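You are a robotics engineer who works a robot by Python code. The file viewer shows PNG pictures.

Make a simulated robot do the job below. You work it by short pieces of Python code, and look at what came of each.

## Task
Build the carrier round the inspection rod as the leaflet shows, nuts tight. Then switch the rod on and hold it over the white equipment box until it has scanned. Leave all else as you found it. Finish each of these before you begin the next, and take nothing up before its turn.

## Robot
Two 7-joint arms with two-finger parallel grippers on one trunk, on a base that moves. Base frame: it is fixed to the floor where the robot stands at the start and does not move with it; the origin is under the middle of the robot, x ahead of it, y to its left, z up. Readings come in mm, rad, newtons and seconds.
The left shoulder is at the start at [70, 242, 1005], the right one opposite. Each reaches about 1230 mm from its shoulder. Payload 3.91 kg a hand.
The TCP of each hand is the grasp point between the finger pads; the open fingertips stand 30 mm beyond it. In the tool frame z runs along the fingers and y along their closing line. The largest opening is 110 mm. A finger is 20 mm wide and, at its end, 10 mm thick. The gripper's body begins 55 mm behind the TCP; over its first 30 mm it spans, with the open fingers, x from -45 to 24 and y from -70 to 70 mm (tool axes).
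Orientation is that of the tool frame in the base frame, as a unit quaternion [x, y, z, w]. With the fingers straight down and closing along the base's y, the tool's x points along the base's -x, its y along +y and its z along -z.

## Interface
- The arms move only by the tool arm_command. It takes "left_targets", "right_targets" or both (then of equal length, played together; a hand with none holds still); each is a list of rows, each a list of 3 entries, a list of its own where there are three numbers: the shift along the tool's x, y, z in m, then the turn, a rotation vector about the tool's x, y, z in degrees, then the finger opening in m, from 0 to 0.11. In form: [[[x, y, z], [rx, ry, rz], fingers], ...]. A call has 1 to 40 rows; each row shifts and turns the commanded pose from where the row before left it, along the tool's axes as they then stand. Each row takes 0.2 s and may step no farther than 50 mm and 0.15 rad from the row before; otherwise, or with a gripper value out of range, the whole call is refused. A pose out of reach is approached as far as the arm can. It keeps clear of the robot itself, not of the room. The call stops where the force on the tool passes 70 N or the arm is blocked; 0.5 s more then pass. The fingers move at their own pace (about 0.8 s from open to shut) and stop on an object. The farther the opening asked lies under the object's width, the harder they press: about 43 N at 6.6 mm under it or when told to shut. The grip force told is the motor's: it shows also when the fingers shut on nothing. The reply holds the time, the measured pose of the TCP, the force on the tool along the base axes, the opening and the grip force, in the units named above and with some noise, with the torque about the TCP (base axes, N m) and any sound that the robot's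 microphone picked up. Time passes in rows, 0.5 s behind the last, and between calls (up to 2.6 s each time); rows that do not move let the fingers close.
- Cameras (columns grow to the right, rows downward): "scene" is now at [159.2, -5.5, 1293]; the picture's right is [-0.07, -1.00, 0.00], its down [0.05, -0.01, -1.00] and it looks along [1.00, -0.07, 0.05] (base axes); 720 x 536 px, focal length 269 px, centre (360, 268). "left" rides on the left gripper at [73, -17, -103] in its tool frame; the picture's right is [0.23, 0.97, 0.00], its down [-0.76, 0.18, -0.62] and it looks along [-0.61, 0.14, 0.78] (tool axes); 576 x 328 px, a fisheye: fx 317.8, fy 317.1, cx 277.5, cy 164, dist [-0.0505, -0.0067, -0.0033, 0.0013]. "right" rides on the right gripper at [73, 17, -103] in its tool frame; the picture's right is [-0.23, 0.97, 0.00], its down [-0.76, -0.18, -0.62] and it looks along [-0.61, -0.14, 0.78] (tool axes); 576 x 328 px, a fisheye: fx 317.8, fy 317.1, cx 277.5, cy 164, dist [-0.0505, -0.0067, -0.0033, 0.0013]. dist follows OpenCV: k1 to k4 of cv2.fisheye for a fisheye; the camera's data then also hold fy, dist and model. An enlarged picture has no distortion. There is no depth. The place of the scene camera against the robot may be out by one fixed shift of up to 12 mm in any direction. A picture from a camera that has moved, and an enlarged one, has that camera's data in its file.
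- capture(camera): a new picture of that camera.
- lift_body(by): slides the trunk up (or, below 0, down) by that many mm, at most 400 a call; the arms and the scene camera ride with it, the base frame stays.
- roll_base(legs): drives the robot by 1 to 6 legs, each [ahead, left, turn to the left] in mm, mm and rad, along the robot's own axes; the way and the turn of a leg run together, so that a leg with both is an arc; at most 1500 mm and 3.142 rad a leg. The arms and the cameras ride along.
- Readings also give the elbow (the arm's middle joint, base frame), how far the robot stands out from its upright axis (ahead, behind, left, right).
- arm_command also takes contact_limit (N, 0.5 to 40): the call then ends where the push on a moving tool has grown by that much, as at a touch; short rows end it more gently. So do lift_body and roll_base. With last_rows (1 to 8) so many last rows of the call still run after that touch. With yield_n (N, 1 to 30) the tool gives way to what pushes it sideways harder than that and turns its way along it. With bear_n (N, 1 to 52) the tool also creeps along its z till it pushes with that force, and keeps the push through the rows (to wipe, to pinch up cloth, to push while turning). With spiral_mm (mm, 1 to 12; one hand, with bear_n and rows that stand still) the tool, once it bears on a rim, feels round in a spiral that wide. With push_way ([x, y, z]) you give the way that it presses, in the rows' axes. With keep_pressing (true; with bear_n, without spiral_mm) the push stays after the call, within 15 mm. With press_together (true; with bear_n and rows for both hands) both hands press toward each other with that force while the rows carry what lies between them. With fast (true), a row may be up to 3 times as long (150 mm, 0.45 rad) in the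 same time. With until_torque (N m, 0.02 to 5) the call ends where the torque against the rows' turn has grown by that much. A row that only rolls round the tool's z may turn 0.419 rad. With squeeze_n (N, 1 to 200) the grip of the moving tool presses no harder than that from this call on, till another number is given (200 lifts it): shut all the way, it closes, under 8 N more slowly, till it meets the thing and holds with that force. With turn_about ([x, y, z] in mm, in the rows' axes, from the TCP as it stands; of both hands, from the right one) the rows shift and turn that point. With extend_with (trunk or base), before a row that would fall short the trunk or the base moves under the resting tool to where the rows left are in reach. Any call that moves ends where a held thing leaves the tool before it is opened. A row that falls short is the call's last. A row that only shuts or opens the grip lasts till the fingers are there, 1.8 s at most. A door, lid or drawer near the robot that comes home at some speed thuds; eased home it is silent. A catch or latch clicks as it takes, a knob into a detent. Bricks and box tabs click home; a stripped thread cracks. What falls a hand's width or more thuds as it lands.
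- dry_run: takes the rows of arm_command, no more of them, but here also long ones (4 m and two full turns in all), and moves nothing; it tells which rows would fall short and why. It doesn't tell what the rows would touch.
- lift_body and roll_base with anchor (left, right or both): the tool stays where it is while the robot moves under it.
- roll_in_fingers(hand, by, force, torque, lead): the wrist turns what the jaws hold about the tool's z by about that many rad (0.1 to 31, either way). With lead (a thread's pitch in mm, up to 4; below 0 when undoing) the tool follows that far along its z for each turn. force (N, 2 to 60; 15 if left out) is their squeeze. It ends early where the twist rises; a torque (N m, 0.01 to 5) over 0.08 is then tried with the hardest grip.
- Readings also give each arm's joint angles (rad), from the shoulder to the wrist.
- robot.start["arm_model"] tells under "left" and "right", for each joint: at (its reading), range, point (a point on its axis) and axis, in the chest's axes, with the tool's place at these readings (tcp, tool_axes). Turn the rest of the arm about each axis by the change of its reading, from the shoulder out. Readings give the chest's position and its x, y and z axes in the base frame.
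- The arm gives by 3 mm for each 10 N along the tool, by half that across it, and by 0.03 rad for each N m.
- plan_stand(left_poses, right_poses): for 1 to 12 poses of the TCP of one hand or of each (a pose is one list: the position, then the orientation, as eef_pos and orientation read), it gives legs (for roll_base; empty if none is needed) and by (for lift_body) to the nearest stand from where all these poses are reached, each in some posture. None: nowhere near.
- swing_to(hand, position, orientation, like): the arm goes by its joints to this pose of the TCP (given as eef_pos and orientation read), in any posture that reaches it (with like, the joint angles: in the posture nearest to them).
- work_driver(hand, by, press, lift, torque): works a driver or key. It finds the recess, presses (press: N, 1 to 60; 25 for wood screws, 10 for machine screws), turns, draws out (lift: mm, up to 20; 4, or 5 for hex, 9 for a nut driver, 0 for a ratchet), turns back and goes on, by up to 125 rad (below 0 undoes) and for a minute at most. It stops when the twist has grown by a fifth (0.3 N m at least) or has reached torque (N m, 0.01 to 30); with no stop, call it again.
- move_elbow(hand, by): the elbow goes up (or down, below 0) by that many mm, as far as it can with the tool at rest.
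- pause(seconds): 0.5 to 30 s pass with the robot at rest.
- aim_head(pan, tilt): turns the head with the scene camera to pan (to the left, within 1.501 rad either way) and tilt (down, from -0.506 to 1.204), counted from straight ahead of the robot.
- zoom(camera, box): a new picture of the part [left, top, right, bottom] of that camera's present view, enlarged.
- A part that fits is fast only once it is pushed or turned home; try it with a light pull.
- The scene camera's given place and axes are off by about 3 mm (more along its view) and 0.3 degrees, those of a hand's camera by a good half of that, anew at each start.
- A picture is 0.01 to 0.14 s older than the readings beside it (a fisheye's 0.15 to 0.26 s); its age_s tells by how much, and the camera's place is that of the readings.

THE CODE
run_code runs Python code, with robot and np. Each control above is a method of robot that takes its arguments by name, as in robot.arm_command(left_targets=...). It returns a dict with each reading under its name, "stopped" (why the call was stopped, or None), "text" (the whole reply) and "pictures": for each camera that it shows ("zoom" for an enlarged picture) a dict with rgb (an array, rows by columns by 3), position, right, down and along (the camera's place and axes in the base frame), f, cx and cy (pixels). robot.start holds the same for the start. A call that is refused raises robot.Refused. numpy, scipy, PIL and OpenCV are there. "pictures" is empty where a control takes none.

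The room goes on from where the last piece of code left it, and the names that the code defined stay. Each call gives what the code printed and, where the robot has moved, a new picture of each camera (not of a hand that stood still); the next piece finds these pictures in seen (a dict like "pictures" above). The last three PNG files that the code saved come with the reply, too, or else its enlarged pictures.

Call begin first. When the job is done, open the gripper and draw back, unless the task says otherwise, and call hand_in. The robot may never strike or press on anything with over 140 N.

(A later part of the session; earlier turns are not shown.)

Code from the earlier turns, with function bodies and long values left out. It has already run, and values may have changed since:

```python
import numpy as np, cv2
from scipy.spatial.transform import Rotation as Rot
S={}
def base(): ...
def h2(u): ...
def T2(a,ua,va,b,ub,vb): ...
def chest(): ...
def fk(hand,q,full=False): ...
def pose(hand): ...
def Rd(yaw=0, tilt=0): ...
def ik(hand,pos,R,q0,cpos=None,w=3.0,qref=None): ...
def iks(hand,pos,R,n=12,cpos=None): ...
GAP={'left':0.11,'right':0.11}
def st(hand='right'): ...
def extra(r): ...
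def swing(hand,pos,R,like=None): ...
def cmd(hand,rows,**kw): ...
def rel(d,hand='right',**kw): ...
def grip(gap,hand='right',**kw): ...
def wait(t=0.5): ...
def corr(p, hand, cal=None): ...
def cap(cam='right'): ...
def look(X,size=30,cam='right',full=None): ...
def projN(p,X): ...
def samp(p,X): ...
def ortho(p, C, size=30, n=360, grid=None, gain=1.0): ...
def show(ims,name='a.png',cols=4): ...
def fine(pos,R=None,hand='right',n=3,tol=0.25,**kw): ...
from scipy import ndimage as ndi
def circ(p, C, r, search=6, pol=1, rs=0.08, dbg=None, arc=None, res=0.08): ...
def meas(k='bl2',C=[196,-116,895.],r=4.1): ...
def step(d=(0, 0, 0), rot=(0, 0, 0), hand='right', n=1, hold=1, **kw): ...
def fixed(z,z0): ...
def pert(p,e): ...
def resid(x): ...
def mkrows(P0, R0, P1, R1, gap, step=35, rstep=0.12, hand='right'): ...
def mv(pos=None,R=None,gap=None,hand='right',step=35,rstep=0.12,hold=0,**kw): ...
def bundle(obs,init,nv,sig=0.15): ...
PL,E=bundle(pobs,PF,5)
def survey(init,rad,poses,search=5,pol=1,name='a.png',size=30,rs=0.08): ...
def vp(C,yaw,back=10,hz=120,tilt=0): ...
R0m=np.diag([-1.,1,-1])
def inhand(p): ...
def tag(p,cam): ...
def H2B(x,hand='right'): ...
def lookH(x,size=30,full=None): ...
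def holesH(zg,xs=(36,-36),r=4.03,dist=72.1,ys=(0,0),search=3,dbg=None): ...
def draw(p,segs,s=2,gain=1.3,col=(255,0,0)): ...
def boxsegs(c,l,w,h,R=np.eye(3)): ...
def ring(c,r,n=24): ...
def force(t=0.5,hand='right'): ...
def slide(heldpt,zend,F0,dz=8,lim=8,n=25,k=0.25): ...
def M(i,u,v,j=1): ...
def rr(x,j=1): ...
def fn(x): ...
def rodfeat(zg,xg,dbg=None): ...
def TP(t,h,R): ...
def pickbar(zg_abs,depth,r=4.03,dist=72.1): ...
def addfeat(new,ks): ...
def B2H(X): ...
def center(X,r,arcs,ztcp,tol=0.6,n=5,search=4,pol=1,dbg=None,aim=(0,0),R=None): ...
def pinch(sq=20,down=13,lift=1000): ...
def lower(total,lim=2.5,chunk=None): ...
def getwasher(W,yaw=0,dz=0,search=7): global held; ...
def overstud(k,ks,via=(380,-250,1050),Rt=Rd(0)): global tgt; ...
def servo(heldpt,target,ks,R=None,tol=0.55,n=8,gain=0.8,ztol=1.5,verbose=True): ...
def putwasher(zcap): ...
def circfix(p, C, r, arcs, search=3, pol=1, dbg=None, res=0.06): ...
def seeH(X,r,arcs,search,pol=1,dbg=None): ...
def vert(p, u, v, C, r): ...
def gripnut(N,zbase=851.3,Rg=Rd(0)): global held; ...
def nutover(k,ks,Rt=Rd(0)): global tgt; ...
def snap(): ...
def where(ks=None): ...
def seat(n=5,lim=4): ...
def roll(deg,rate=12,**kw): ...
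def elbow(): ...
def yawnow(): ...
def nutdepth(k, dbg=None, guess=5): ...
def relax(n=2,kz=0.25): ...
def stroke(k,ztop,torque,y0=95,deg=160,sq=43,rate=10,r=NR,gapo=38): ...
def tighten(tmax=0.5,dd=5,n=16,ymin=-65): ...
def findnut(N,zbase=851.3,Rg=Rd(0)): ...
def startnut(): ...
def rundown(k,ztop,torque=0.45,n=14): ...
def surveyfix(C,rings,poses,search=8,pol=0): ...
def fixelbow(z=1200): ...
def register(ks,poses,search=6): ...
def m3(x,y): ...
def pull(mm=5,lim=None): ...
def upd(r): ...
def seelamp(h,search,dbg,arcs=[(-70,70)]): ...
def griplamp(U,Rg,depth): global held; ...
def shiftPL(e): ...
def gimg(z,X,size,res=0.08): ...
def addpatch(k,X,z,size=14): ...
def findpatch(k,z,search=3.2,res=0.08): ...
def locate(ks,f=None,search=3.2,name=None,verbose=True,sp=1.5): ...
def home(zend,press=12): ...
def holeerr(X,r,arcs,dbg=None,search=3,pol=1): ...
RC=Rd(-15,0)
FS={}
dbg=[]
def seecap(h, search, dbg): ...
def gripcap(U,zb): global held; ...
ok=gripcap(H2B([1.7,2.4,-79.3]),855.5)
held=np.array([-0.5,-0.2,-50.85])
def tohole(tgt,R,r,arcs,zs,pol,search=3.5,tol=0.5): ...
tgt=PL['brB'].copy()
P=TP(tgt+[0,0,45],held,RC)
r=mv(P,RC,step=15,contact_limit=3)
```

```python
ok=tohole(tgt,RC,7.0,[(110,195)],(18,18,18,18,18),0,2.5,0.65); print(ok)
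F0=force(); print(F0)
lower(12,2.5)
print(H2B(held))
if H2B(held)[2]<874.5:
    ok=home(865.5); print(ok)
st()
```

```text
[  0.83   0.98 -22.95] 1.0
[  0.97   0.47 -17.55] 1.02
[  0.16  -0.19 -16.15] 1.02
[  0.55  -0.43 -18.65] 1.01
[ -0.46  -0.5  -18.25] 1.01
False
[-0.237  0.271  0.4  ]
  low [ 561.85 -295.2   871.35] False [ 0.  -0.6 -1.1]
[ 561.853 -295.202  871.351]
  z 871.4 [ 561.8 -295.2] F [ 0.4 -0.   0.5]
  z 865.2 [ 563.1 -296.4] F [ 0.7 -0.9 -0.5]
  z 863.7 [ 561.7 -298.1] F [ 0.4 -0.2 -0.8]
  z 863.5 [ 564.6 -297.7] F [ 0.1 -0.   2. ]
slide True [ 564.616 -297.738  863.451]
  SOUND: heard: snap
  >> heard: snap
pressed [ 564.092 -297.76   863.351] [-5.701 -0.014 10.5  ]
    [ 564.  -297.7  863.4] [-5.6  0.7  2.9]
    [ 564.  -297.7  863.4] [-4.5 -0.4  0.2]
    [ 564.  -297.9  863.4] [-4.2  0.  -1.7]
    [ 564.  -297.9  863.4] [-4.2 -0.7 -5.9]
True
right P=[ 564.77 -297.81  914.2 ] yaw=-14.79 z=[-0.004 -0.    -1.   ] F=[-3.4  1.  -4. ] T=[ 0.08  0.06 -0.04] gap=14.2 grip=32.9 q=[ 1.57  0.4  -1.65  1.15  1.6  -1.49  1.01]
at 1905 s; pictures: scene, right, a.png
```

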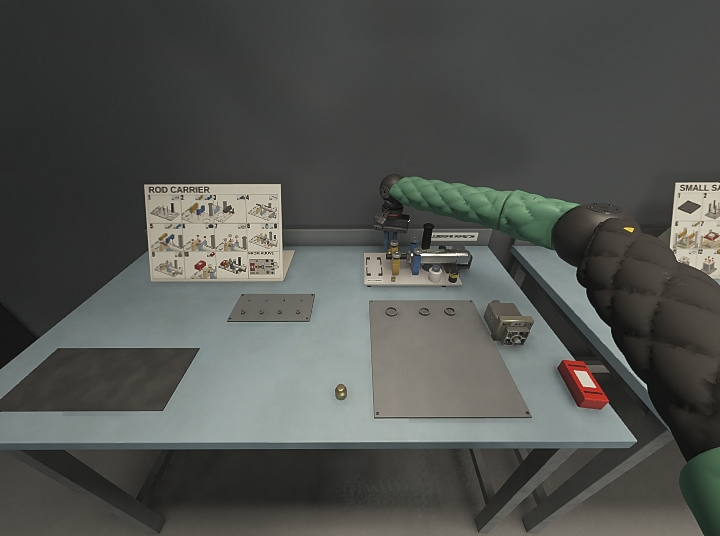

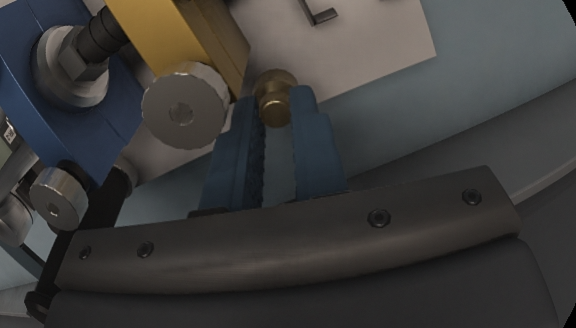

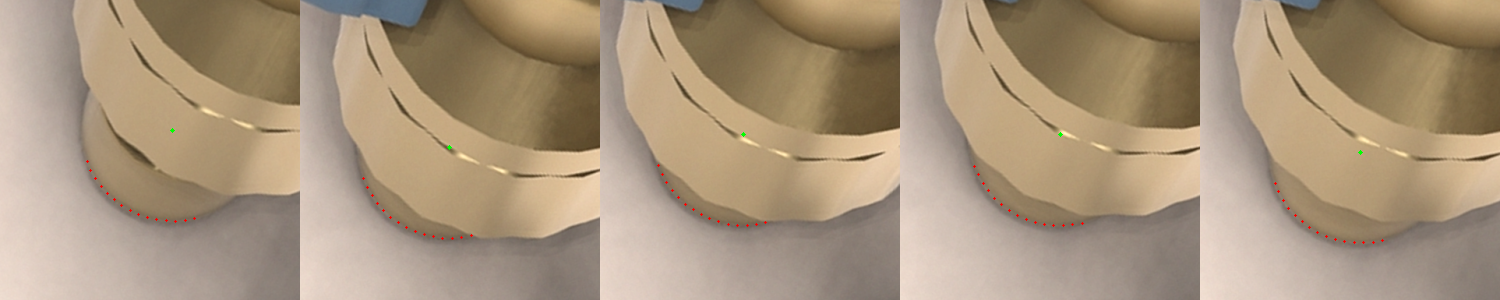

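```python
step((0.8,0,-0.6)); grip(26)
r=mv([None,None,965],step=8,contact_limit=4); print(r['stopped'])
mv([None,None,1040],RC,step=25,gap=34)
mv([250,-200,1040],Rd(0,0)); mv([46,-154,1000],Rd(0,0)); print(elbow())
r=mv([46,-154,935],Rd(0,0),step=20,contact_limit=3); wait(0.6); st()
dbg=[]; res=seecap(B2H([46,-154,851.3]),6,dbg); print(res,H2B(res[0])); show(dbg)
```

```text
None
[ 152. -641. 1205.]
right P=[  47.47 -155.19  933.2 ] yaw=-0.16 z=[-0.003 -0.002 -1.   ] F=[-0.3  0.1 -0.8] T=[-0.01 -0.04 -0.01] gap=34.2 grip=0.1 q=[ 1.6   0.46 -1.66  2.34  1.52 -1.5   1.87]
(array([  2.92 ,   4.644, -81.901]), np.float64(0.9138372870690838), array([  2.13 ,   4.844, -54.301]), np.float64(1.4173826567797112)) [  50.139 -150.752  851.279]
at 1919 s; pictures: scene, right, a.png
```

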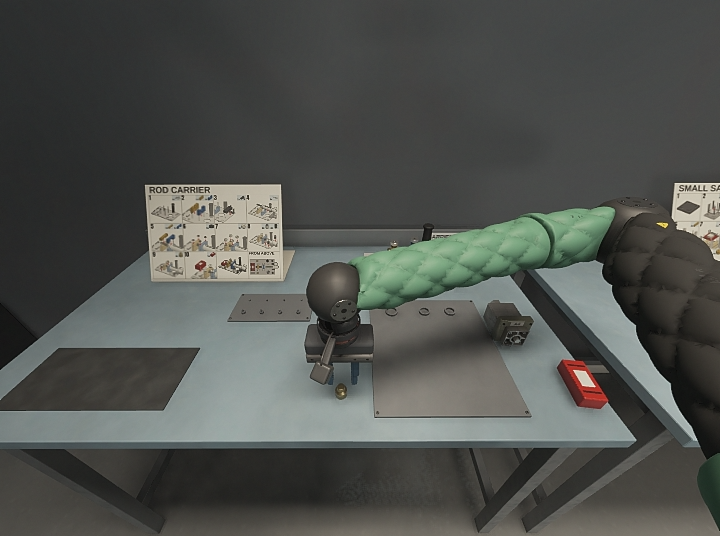

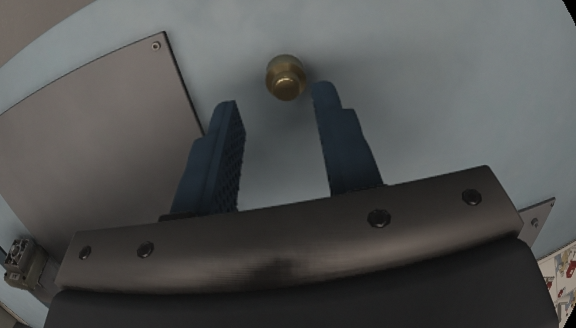

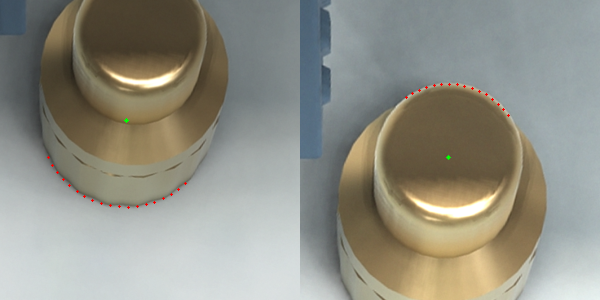

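```python
ok=gripcap([49.7,-150.7],851.3); print(ok,held); st()
```

```text
seen [  2.83   4.67 -81.98] 0.9 [  2.05   4.88 -54.38] 1.43
  seen [  2.48   1.56 -50.19] 0.85 [  1.9    1.61 -22.59] 1.47
  seen [  0.3    0.13 -51.6 ] 0.88 [ -0.13   0.15 -24.  ] 1.47
  seen [ -0.65  -0.73 -50.6 ] 0.89 [ -1.02  -0.71 -23.  ] 1.47
  seen [ -0.33   0.3  -49.3 ] 0.87 [ -0.91   0.35 -21.7 ] 1.47
  seen [ -0.43   0.55 -49.6 ] 0.89 [ -1.1    0.66 -22.  ] 1.46
right P=[  52.38 -150.41  903.2 ] yaw=-0.00 z=[-0.006 -0.005 -1.   ] F=[-0.3 -0.   1.2] T=[ 0.04 -0.04 -0.02] gap=13.9 grip=33.7 q=[ 1.56  0.45 -1.7   2.32  1.47 -1.48  1.87]
held [ -0.15    0.15  -50.749] 0.9144089520443458 [ -0.78    0.18  -23.149] 1.4870648563524802
held [ -1.02   -2.1   -50.749] 0.17781477305080667 [ -0.87    0.09  -23.149] 1.5979734180772371
True [ -1.02   -2.1   -50.749]
right P=[  50.36 -149.86  961.  ] yaw=-0.00 z=[-0.006 -0.005 -1.   ] F=[ 0.2  0.7 -0.4] T=[-0.01 -0.03 -0.02] gap=13.9 grip=32.9 q=[ 1.64  0.46 -1.64  2.33  1.59 -1.51  1.87]
at 1931 s; pictures: scene, right, b.png
```

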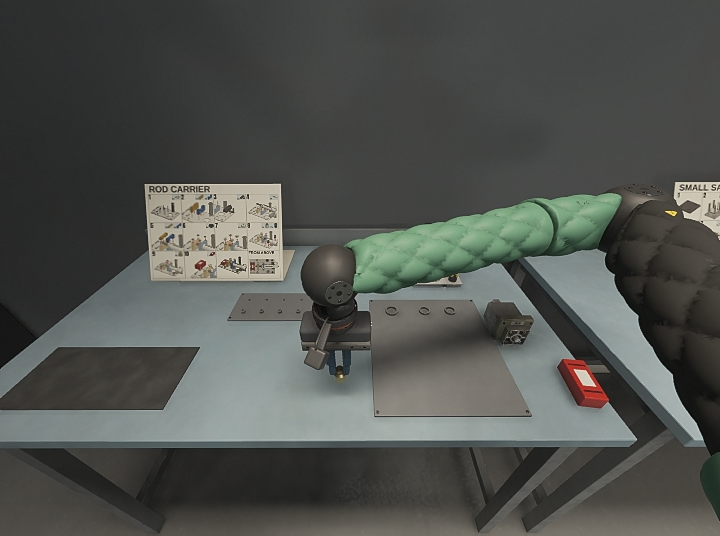

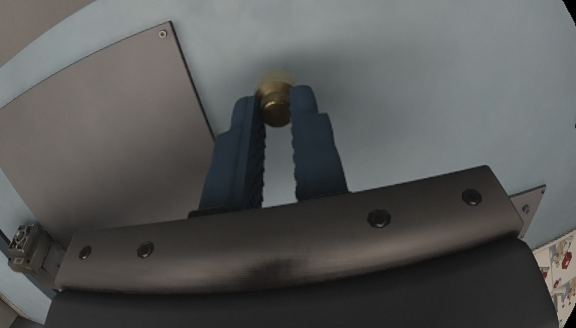

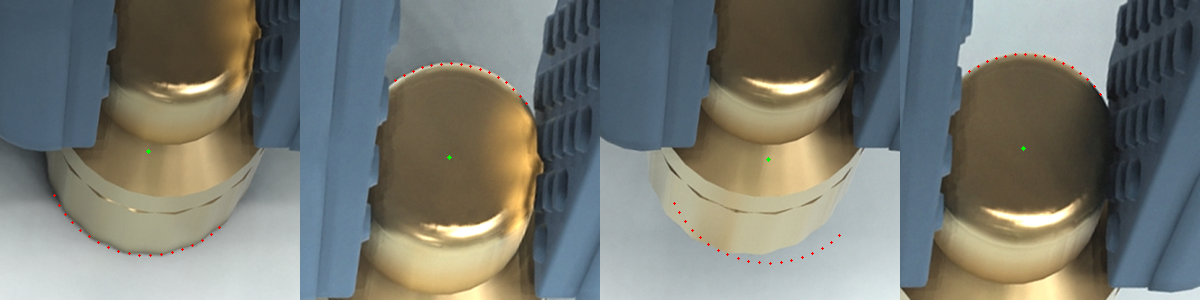

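```python
held=np.array([-0.3,0.1,-50.75])
mv([None,None,1030],step=25)
tgt=PL['brF'].copy()
P=TP(tgt+[0,0,45],held,RC); mv([P[0],P[1],1030],RC)
r=mv(P,RC,step=15,contact_limit=3); print(r['stopped'])
ok=tohole(tgt,RC,7.0,[(110,195)],(28,19,19,19,19,19),0,3.0,0.7); print(ok); st()
F0=force(); print(F0)
e,q,f=holeerr(tgt,7.0,[(110,195)],None,2.5,0); print(e,q)
if q>0.7 and np.hypot(*e[:2])<1.2:
    lower(13.5,2.5)
    print(H2B(held))
    if H2B(held)[2]<874.5:
        ok=home(864.5); print(ok)
st()
```

```text
None
[  3.96  -3.56 -45.25] 1.19
[ -1.43   2.75 -27.85] 1.03
[ -0.22   1.03 -20.05] 1.03
[ -0.4    0.28 -18.15] 1.03
True
right P=[ 414.96 -295.26  934.4 ] yaw=-14.71 z=[-0.001 -0.003 -1.   ] F=[-0.1 -0.4  0.1] T=[0. 0. 0.] gap=13.9 grip=33.0 q=[ 1.59  0.59 -1.64  1.63  1.58 -1.51  1.29]
[ 0.235  0.869 -0.4  ]
[ -0.422   0.273 -18.15 ] 1.030866545067003
  low [ 414.03 -295.47  870.55] False [ 0.3  1.4 -0.7]
[ 414.026 -295.467  870.551]
  z 870.6 [ 414.  -295.6] F [-0.2  0.7  0.2]
  z 867.5 [ 414.3 -295.9] F [ 0.  -0.2  0.3]
  SOUND: heard: snap
  z 867.0 [ 413.7 -295.4] F [0.4 2.3 2.1]
  z 867.1 [ 413.6 -295.3] F [-3.4  1.5  1.6]
  z 867.1 [ 413.6 -295.2] F [-0.4 -0.6  1.9]
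  z 867.0 [ 413.6 -295.2] F [-0.1 -3.   1.9]
slide False [ 413.638 -295.155  867.05 ]
False
right P=[ 413.94 -295.19  917.8 ] yaw=-14.63 z=[-0.001 -0.003 -1.   ] F=[ 0.2 -2.1  1.5] T=[-0.04 -0.01  0.  ] gap=13.9 grip=33.0 q=[ 1.57  0.59 -1.64  1.63  1.56 -1.5   1.29]
at 1957 s; pictures: scene, right, a.png
```

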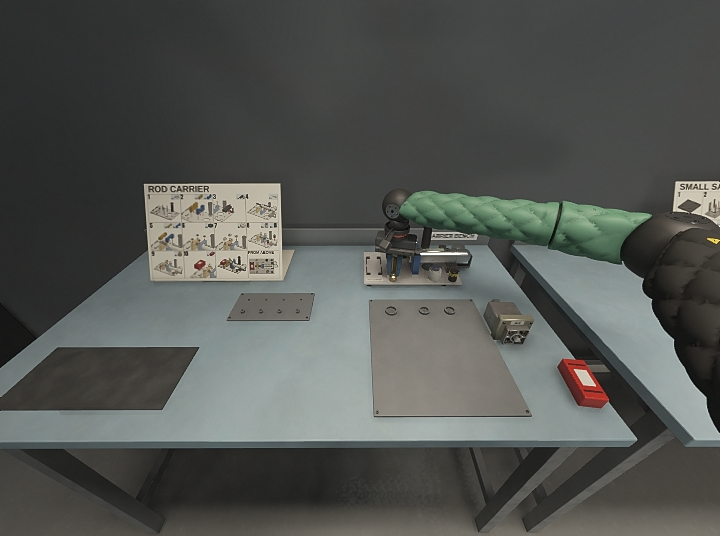

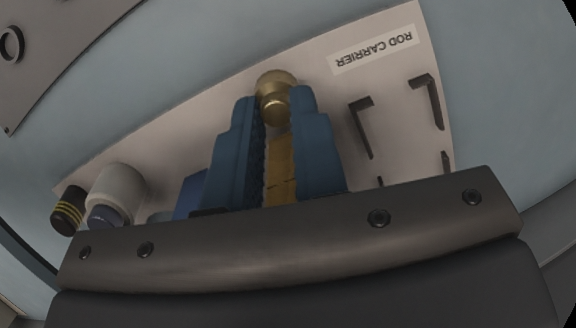

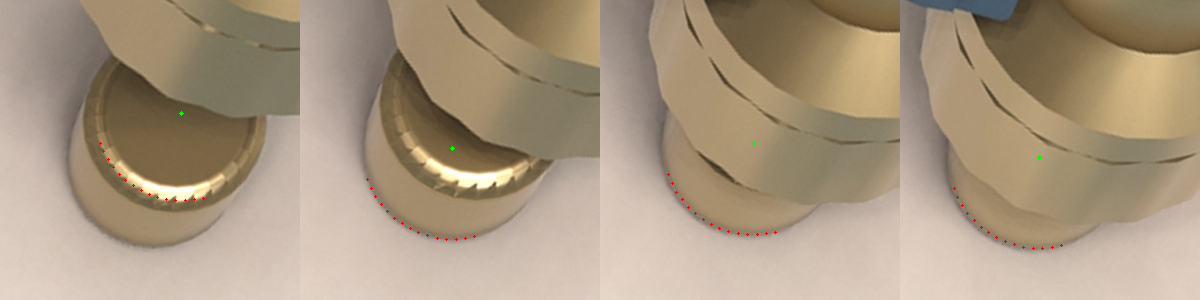

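```python
cmd('right',[[[0,0,0],[0,0,0],GAP['right']]]*8,bear_n=12); print('pressed',H2B(held),force())
step((0,0,3.6),hold=0); ok=pull(7); print(ok)
step((0,0,-2)); grip(28)
r=mv([None,None,965],step=8,contact_limit=4); print(r['stopped'])
mv([None,None,1010],RC,step=25,gap=70)
mv([470,-238,1010],Rd(0,0)); wait(0.7); st(); f1=cap('right')
CB=np.array([487,-240,865.5])
z1=look(CB,130,full=f1)
show([f1['rgb'],ortho(z1,CB,130,780,10)],'a.png',2)
```

```text
pressed [ 413.638 -295.155  867.05 ] [-3.086 -4.139 12.1  ]
    [ 413.6 -295.3  867.1] [-2.9 -2.4  2.3]
    [ 413.6 -295.4  867.1] [-4.  -1.8  1.9]
    [ 413.7 -295.3  867.1] [-2.3 -0.3 -2.2]
    [ 413.6 -295.2  867.1] [-2.4 -0.2 -4.2]
True
None
right P=[ 470.36 -237.4  1014.  ] yaw=-0.09 z=[-0.004 -0.001 -1.   ] F=[-0.7 -0.1 -0.1] T=[0.04 0.01 0.  ] gap=69.7 grip=0.1 q=[ 1.65  0.44 -1.58  1.43  1.64 -1.6   0.99]
at 1970 s; pictures: scene, right, a.png
```

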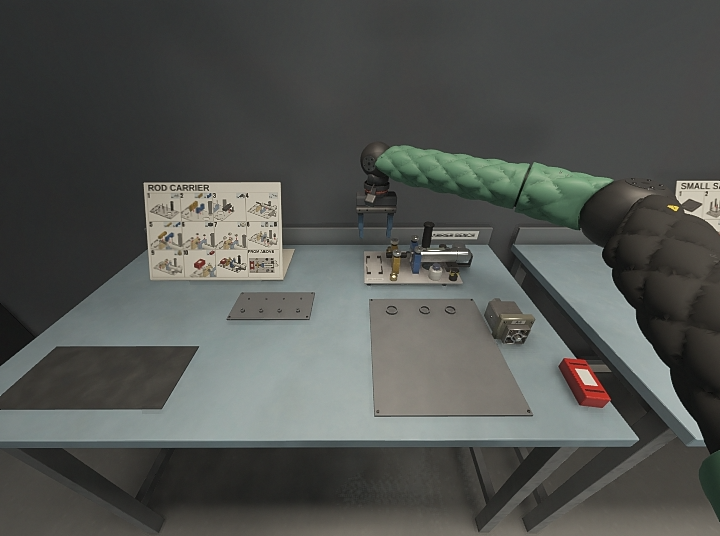

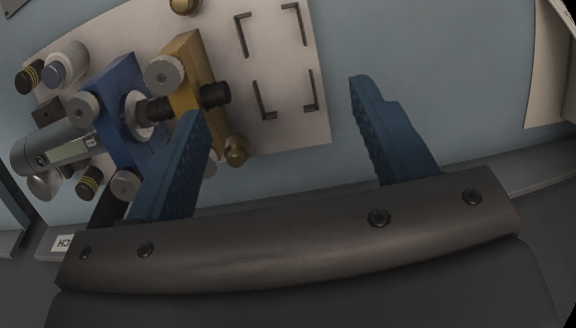

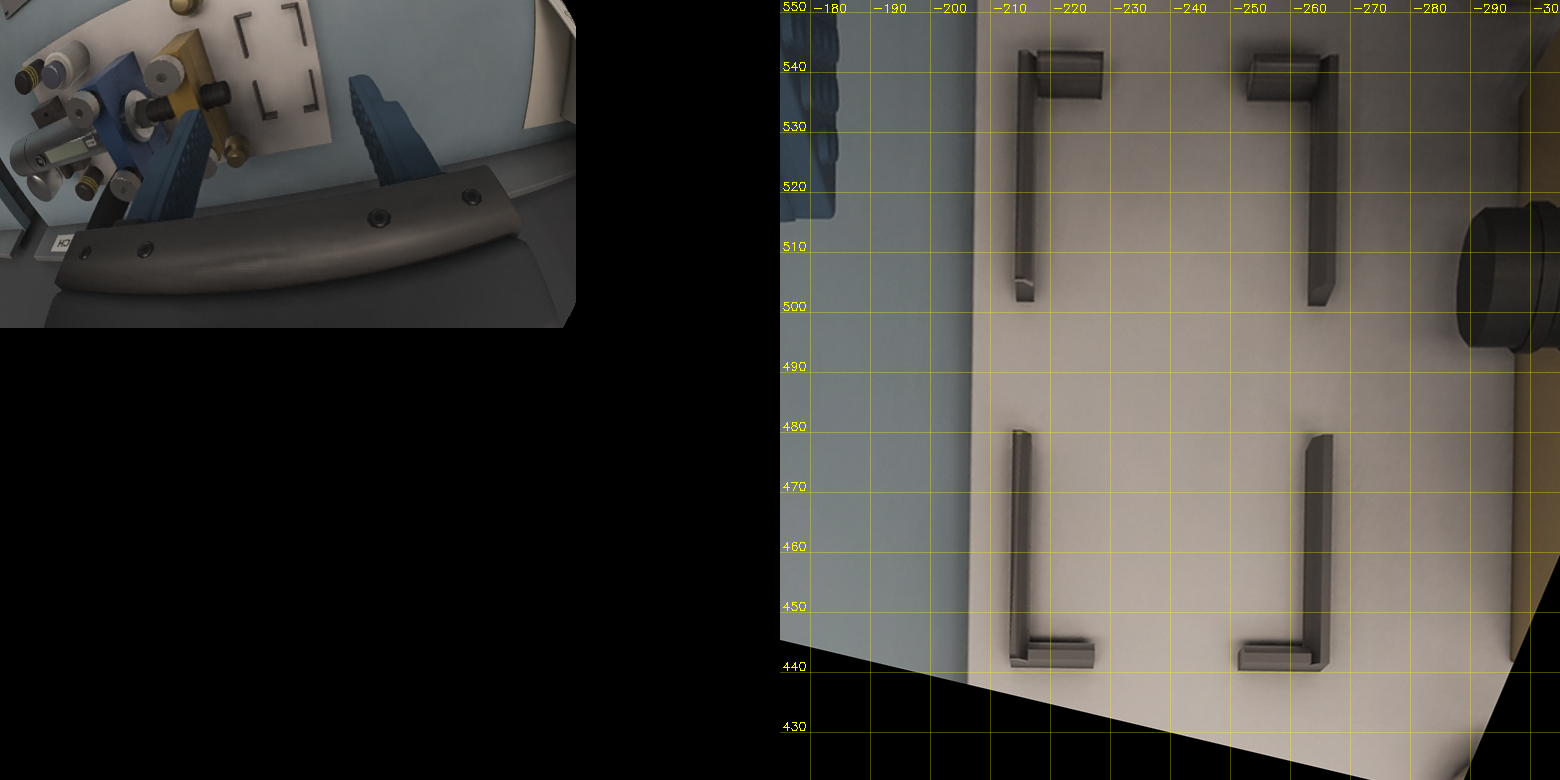

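```python
RP=Rd(-90.8,0); CB=np.array([489.5,-239.9,865.5])
mv([489.5,-239.9,1010],RP,gap=92)
r=mv([489.5,-239.9,930],RP,step=12,contact_limit=3); print(r['stopped']); wait(0.7); st()
fP=cap('right'); zP=look(CB+[0,10,0],130,full=fP)
zPa=look([479,-214,865.5],40,full=fP); zPb=look([503,-214,865.5],40,full=fP)
zPc=look([445,-225,865.5],50,full=fP); zPd=look([535,-225,865.5],50,full=fP)
mv([None,None,1030],RP,step=25)
show([fP['rgb'],ortho(zP,CB,130,780,10)],'a.png',2)
```

```text
None
right P=[ 489.67 -239.92  929.7 ] yaw=-90.86 z=[ 0.002 -0.    -1.   ] F=[-0.3 -0.6  0.6] T=[ 0.    0.   -0.01] gap=91.7 grip=0.1 q=[ 1.58  0.42 -1.65  1.38  1.59 -1.49  2.54]
at 1979 s; pictures: scene, right, a.png
```

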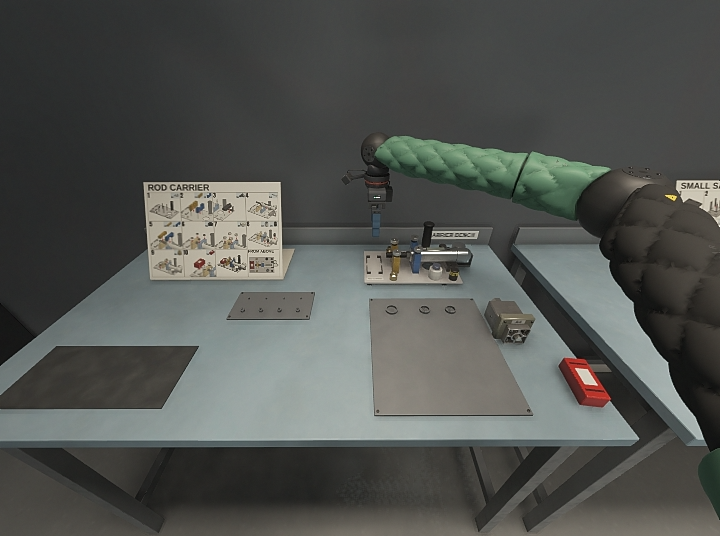

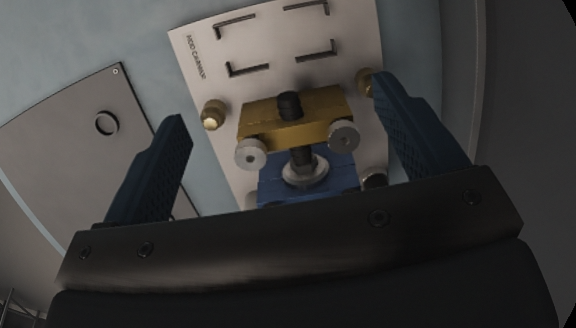

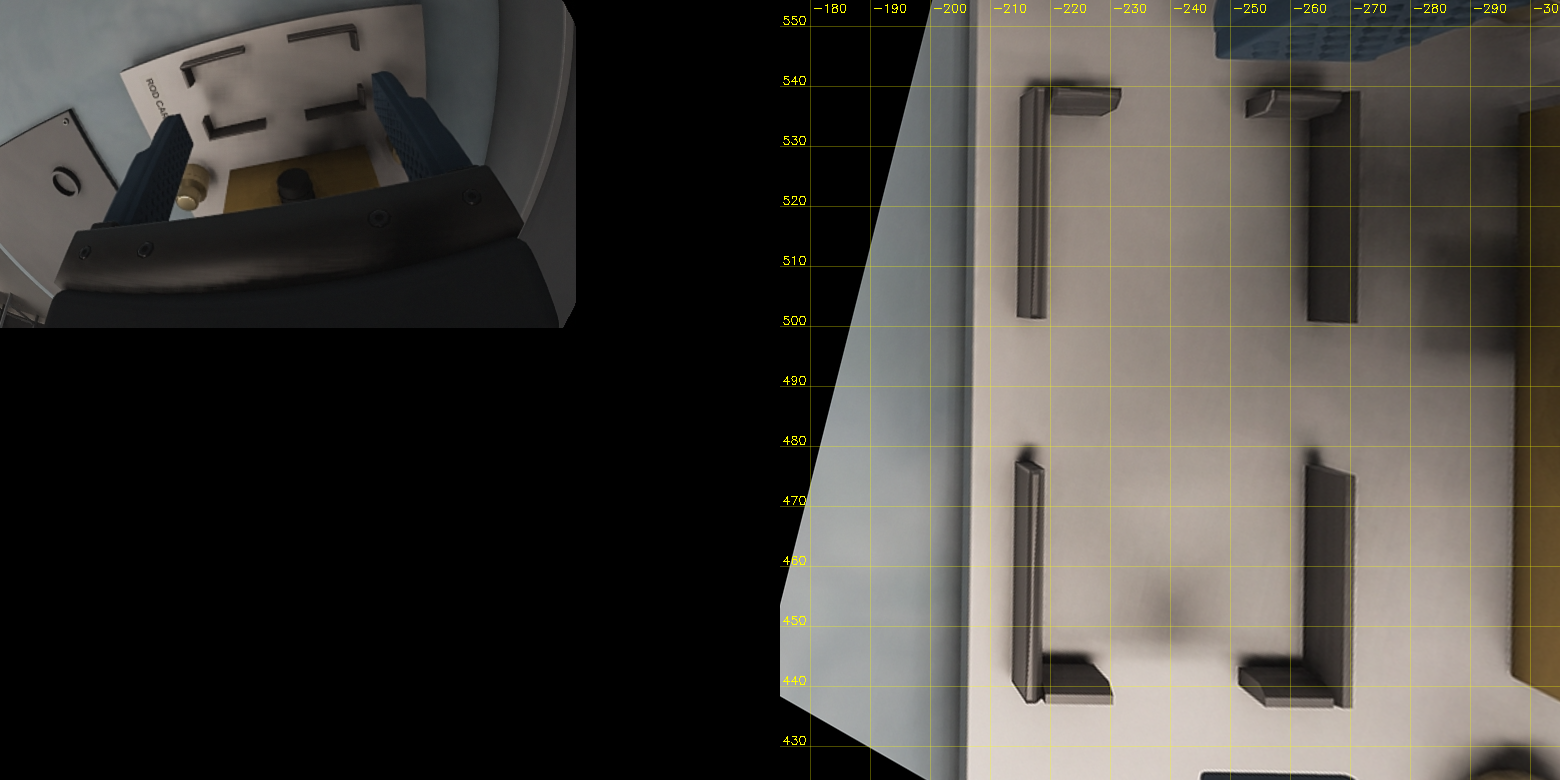

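```python
CB=np.array([489.25,-239.8,865.5])
addpatch('pa',[477.6,-213.3,865.5],zPa,8); addpatch('pb',[501.4,-213.6,865.5],zPb,8)
mv([300,-450,1060],Rd(0,0),gap=108); mv([56,-642,1060],Rd(0,0)); print(elbow())
mv([56,-642,990],Rd(0,0),step=20); wait(0.7); st(); f1=cap('right'); BT=np.array([56,-642,885.])
z1=look(BT,130,full=f1)
zs=look([56,-642,870],120,'scene')
show([f1['rgb'],ortho(z1,BT,140,700,10),zs['rgb']],'a.png',2)
```

```text
[-318. -972. 1165.]
right P=[  57.1  -641.11  988.2 ] yaw=0.16 z=[-0.002  0.003 -1.   ] F=[-0.8  0.5  0.7] T=[ 0.01 -0.02 -0.02] gap=107.8 grip=0.1 q=[ 1.56  1.58 -1.5   2.39  1.62 -1.61  0.81]
at 1989 s; pictures: scene, right, left, a.png
```

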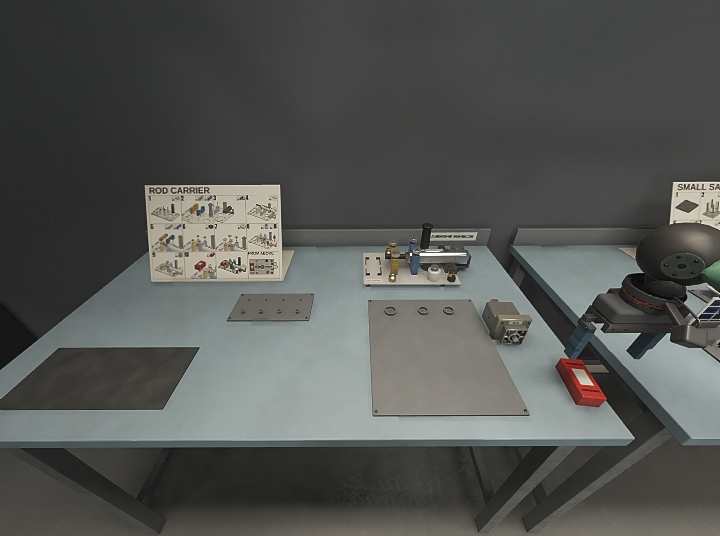

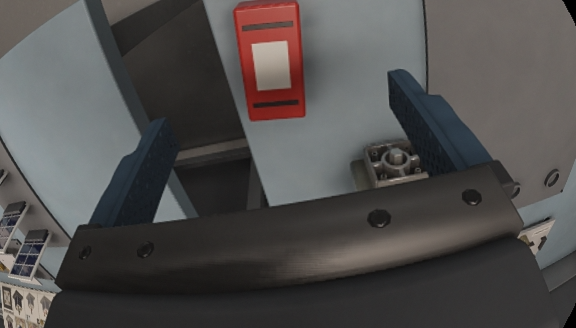

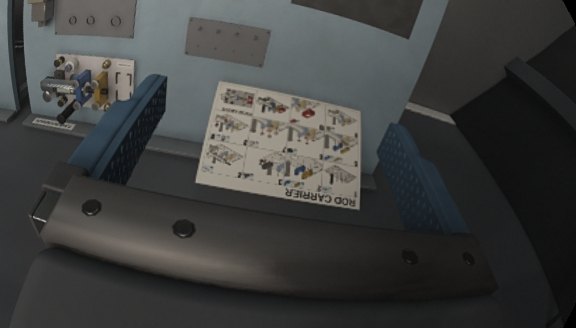

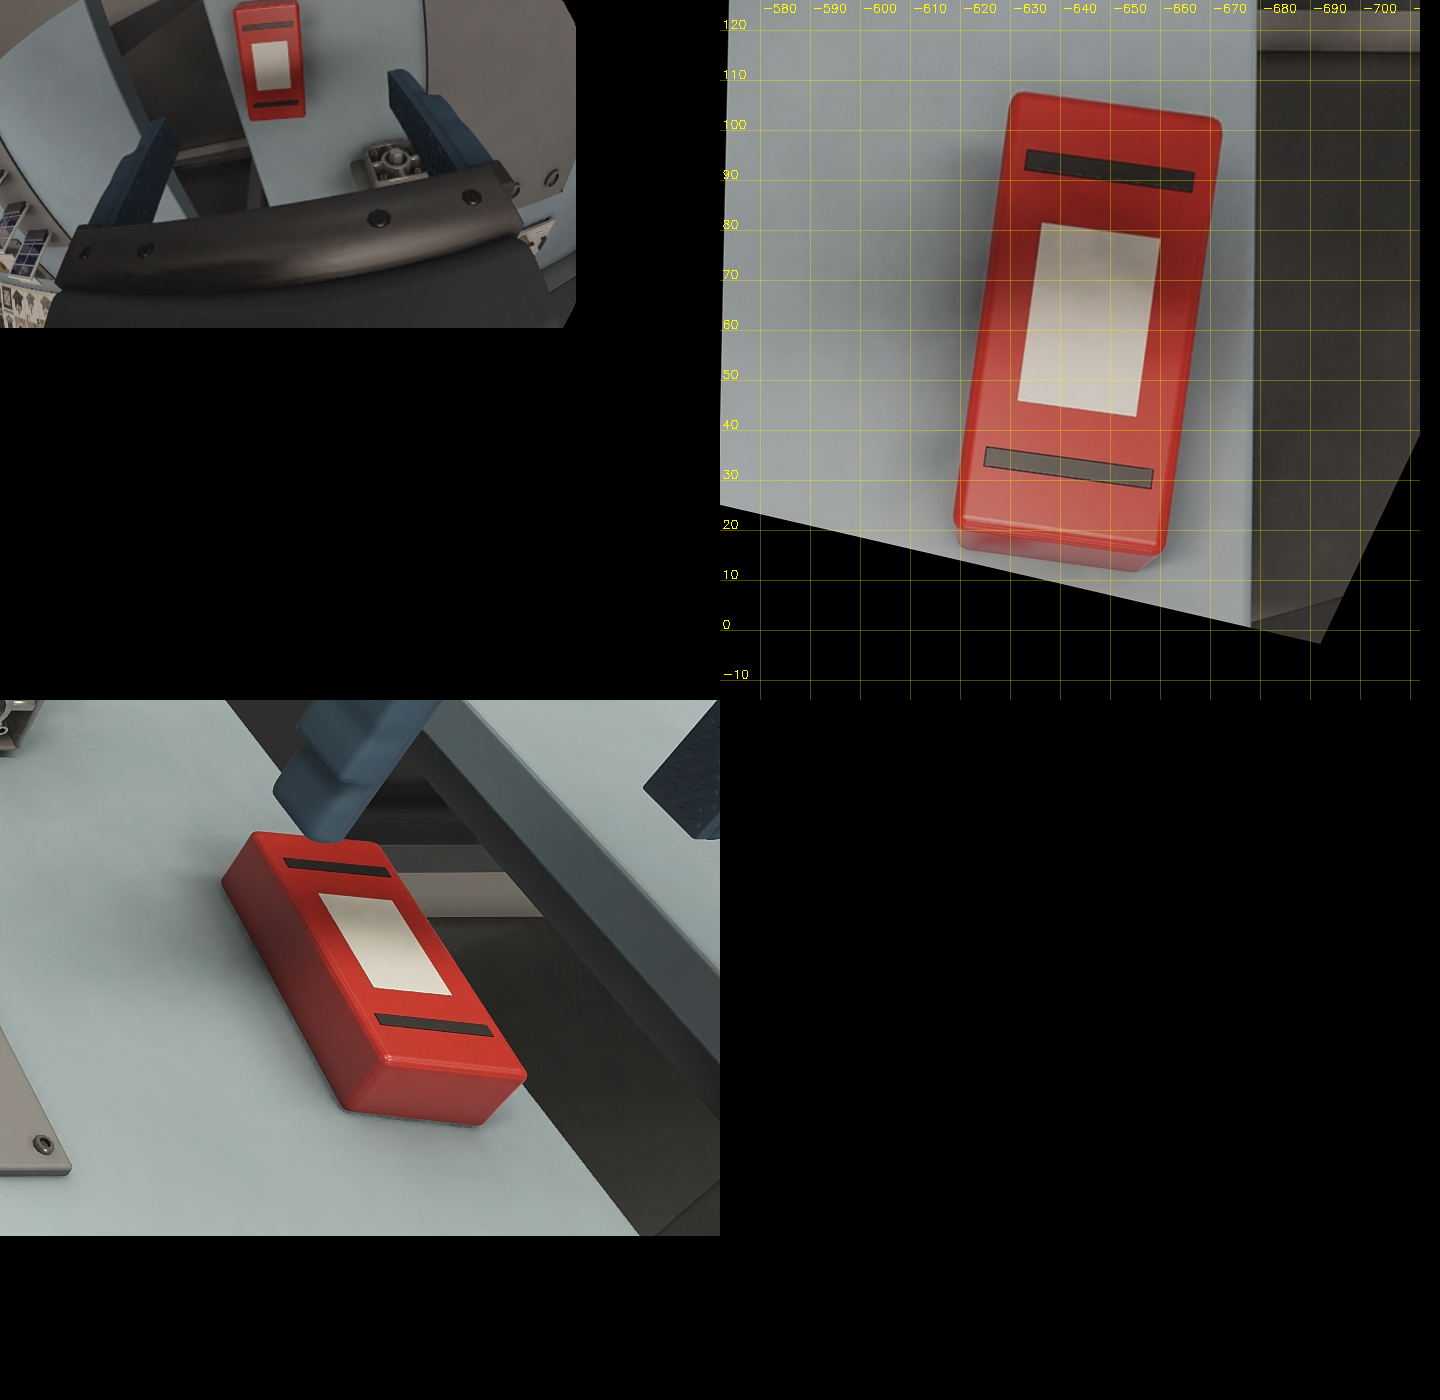

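```python
RGb=Rd(-97.6,0)
mv([62,-645,990],RGb); mv([62,-645,950],RGb,step=15,contact_limit=3); wait(0.7); st(); f2=cap('right')
z2=look([62,-645,882],110,full=f2)
def label(p,C,size=70,n=700):
    im=ortho(p,C,size,n).astype(float); m=((im[...,1]>0.72*im[...,0])&(im[...,0]>=im[...,2]*0.98)&(im.mean(2)>100)).astype(np.uint8)
    lab,nn=ndi.label(m); k=lab[n//2,n//2]; mm=(lab==k).astype(np.uint8)
    cs,_=cv2.findContours(mm,cv2.RETR_EXTERNAL,cv2.CHAIN_APPROX_NONE); c=max(cs,key=len); (cx,cy),(w,h),a=cv2.minAreaRect(c)
    M=cv2.moments(mm); cx,cy=M['m10']/M['m00'],M['m01']/M['m00']; res=size/n
    pts=cv2.boxPoints(((cx,cy),(w,h),a)); e=[pts[1]-pts[0],pts[2]-pts[1]]; e=max(e,key=np.linalg.norm)
    ang=np.degrees(np.arctan2(-e[0],-e[1])); ang=(ang+90)%180-90
    return np.array([C[0]-(cy-(n-1)/2)*res,C[1]-(cx-(n-1)/2)*res,C[2]]),ang,sorted([w*res,h*res])
for z in (878,880,882,884):
    print(z,label(z1,[62,-645,z]),label(z2,[62,-645,z]))
show([f2['rgb'],ortho(z2,[62,-645,881],120,720,10)],'a.png',2)
```

```text
right P=[  61.78 -643.72  949.6 ] yaw=-97.78 z=[ 0.004 -0.003 -1.   ] F=[ 0.1 -0.   0.8] T=[0.02 0.03 0.01] gap=107.8 grip=0.1 q=[ 1.41  1.58 -1.45  2.38  1.54 -1.55  2.51]
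878 (array([  64.58 , -646.497,  878.   ]), np.float32(-7.765167), [24.797778320312503, 37.17864990234375]) (array([  60.804, -645.946,  878.   ]), np.float32(-7.765167), [25.01846160888672, 37.372314453125])
880 (array([  63.849, -646.299,  880.   ]), np.float32(-7.765167), [24.568081665039063, 36.83636169433594]) (array([  61.107, -645.139,  880.   ]), np.float32(-7.7651596), [24.730220031738284, 36.93094177246094])
882 (array([  63.118, -646.099,  882.   ]), np.float32(-7.765167), [24.33839263916016, 36.48957214355469]) (array([  61.41 , -644.332,  882.   ]), np.float32(-7.765167), [24.450987243652346, 36.512091064453124])
884 (array([  62.388, -645.9  ,  884.   ]), np.float32(-7.765175), [24.09969177246094, 36.147283935546874]) (array([  61.713, -643.524,  884.   ]), np.float32(-7.7218246), [24.168663024902344, 36.08335876464844])
at 1995 s; pictures: scene, right, a.png
```

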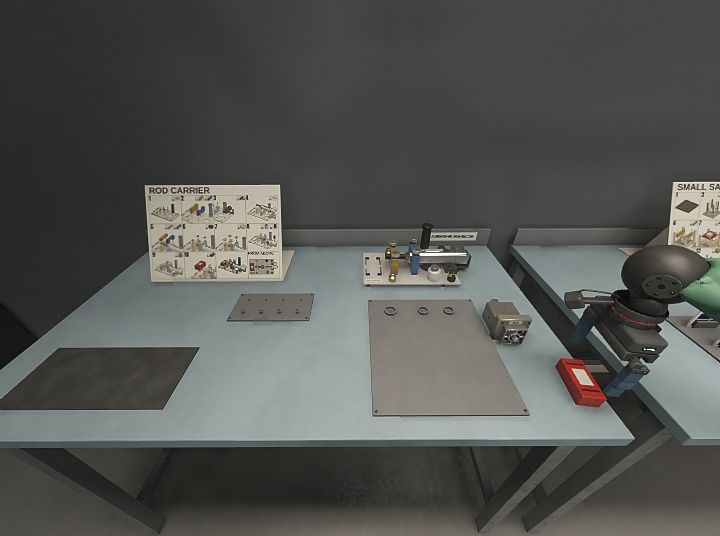

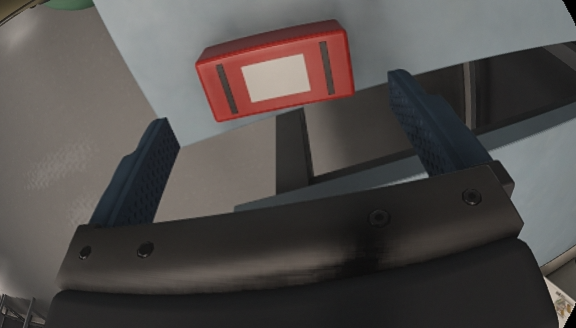

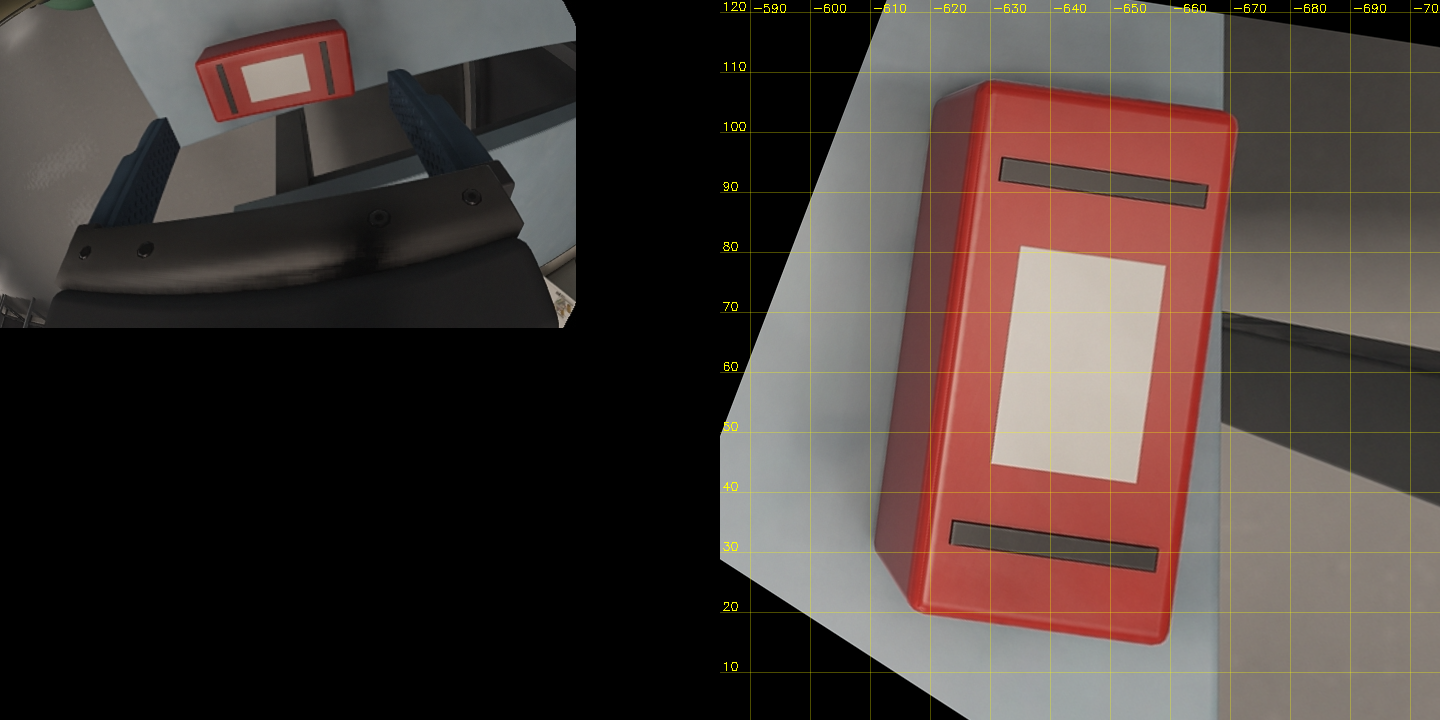

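```python
def seebat(h):
    X,a,s=label(lookH(h,90),np.array(h,float)); return X,a%180-90,s
U=np.array([61.4,-644.4,881.8]); zt=894.5
for i in range(7):
    wait(0.5); h,a,s=seebat(B2H(U)); U[:2]=H2B(h)[:2]; P,R=pose('right'); print('seen',h.round(2),round(a,2),np.round(s,2))
    d=R@R0m@np.array([h[0],h[1],0]); d[2]=zt-P[2]
    if np.hypot(*d[:2])<0.9 and abs(d[2])<1.6: break
    r=step(d*[0.8,0.8,1],(0,0,a if abs(a)>0.4 else 0),n=int(np.linalg.norm(d)//6+1),contact_limit=3)
    if r['stopped']: print('stopped'); break
if not r['stopped']:
    grip(0,squeeze_n=40); wait(0.5); st(); zl=(h[2]+881.8-pose('right')[0][2])/2
    print(seebat([0,0,zl]))
    step((0,0,6),n=3); mv([None,None,960],step=15); wait(0.6); st()
    hb,ab,sb=seebat([0,0,zl]); print(hb,ab,sb)
    p=lookH([0,0,zl-15],120); show([ortho(p,[0,0,zl],110,660,10),ortho(p,[0,0,zl-30.5],110,660,10)],'a.png',2)
```

```text
seen [  0.52  -0.49 -67.8 ] 0.0 [24.4 36.4]
seen [ -0.39   0.56 -14.5 ] 0.0 [24.4 36.4]
seen [ -0.74   0.57 -12.6 ] 0.0 [24.4 36.5]
seen [ -0.2   -0.43 -13.5 ] 0.0 [24.5 36.7]
right P=[  62.61 -644.46  895.1 ] yaw=-97.89 z=[ 0.002 -0.    -1.   ] F=[-0.9 -0.7  2.5] T=[ 0.01 -0.02  0.02] gap=89.6 grip=43.1 q=[ 1.33  1.57 -1.49  2.37  1.44 -1.46  2.51]
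(array([  0.07 ,  -0.352, -13.399]), np.float32(0.0), [24.59999694824219, 36.69999389648438])
right P=[  61.61 -643.57  959.1 ] yaw=-97.66 z=[-0.002  0.    -1.   ] F=[-0.2 -0.1 -1.8] T=[-0.02  0.01 -0.04] gap=89.6 grip=42.9 q=[ 1.39  1.58 -1.4   2.38  1.56 -1.56  2.51]
[  0.055  -0.359 -13.399] 0.0 [24.6, 36.800000000000004]
at 2005 s; pictures: scene, right, a.png
```

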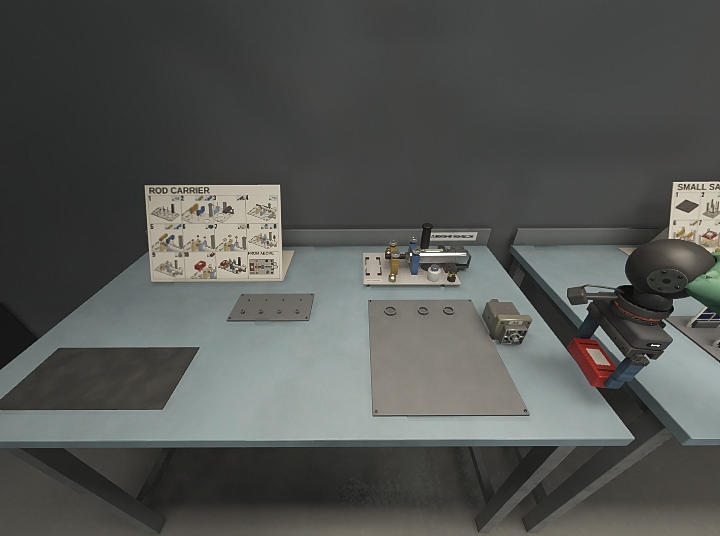

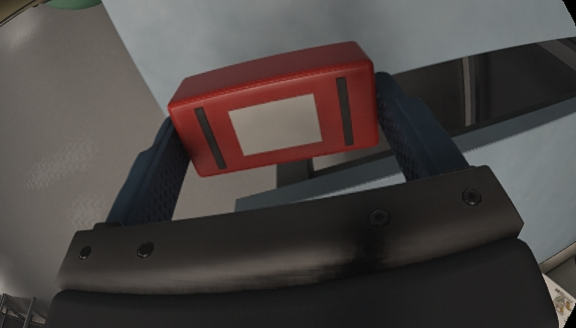

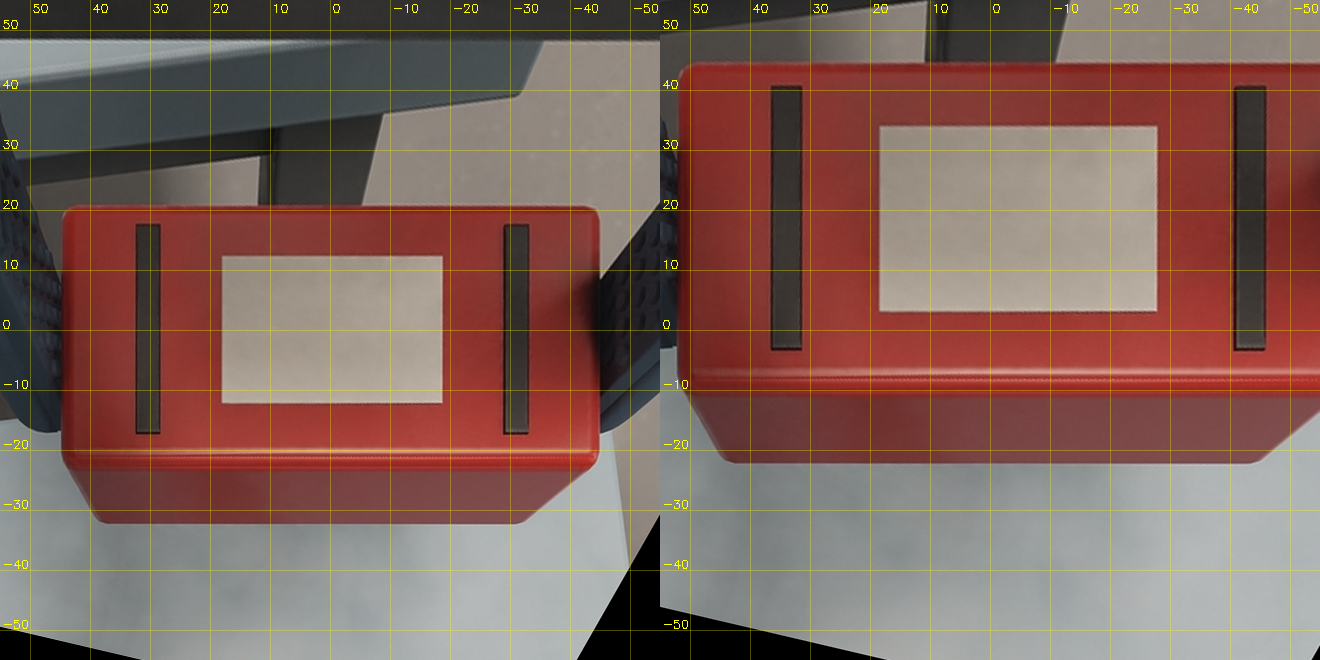

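```python
held=np.array([0,-0.2,-43.9]); tgt=CB.copy(); KS=['pa','pb']
mv([None,None,1050],step=25)
mv([300,-400,1050],Rd(-90,0)); P=TP(tgt+[0,0,55],held,RP); mv([P[0],P[1]+3,1050],RP)
r=mv(P+[0,3,0],RP,step=12,contact_limit=3); print(r['stopped'])
r=mv(TP(tgt+[0,0,22],held,RP),RP,step=8,contact_limit=3); print(r['stopped'])
wait(0.6); f=cap('right'); print(locate(KS,f)[2]); st()
show([f['rgb'],ortho(look(CB+[0,15,0],130,full=f),CB,130,780,10)],'a.png',2)
```

```text
None
None
pa [0.08 0.16] 0.92
pb [0.24 0.16] 0.98
[-0.16 -0.16  0.    0.    0.    0.  ]
right P=[ 490.09 -239.52  933.  ] yaw=-91.22 z=[-0.002 -0.002 -1.   ] F=[-0.2  0.3 -3. ] T=[ 0.01 -0.   -0.01] gap=89.6 grip=42.8 q=[ 1.47  0.42 -1.46  1.38  1.46 -1.61  2.53]
at 2019 s; pictures: scene, right, left, a.png
```

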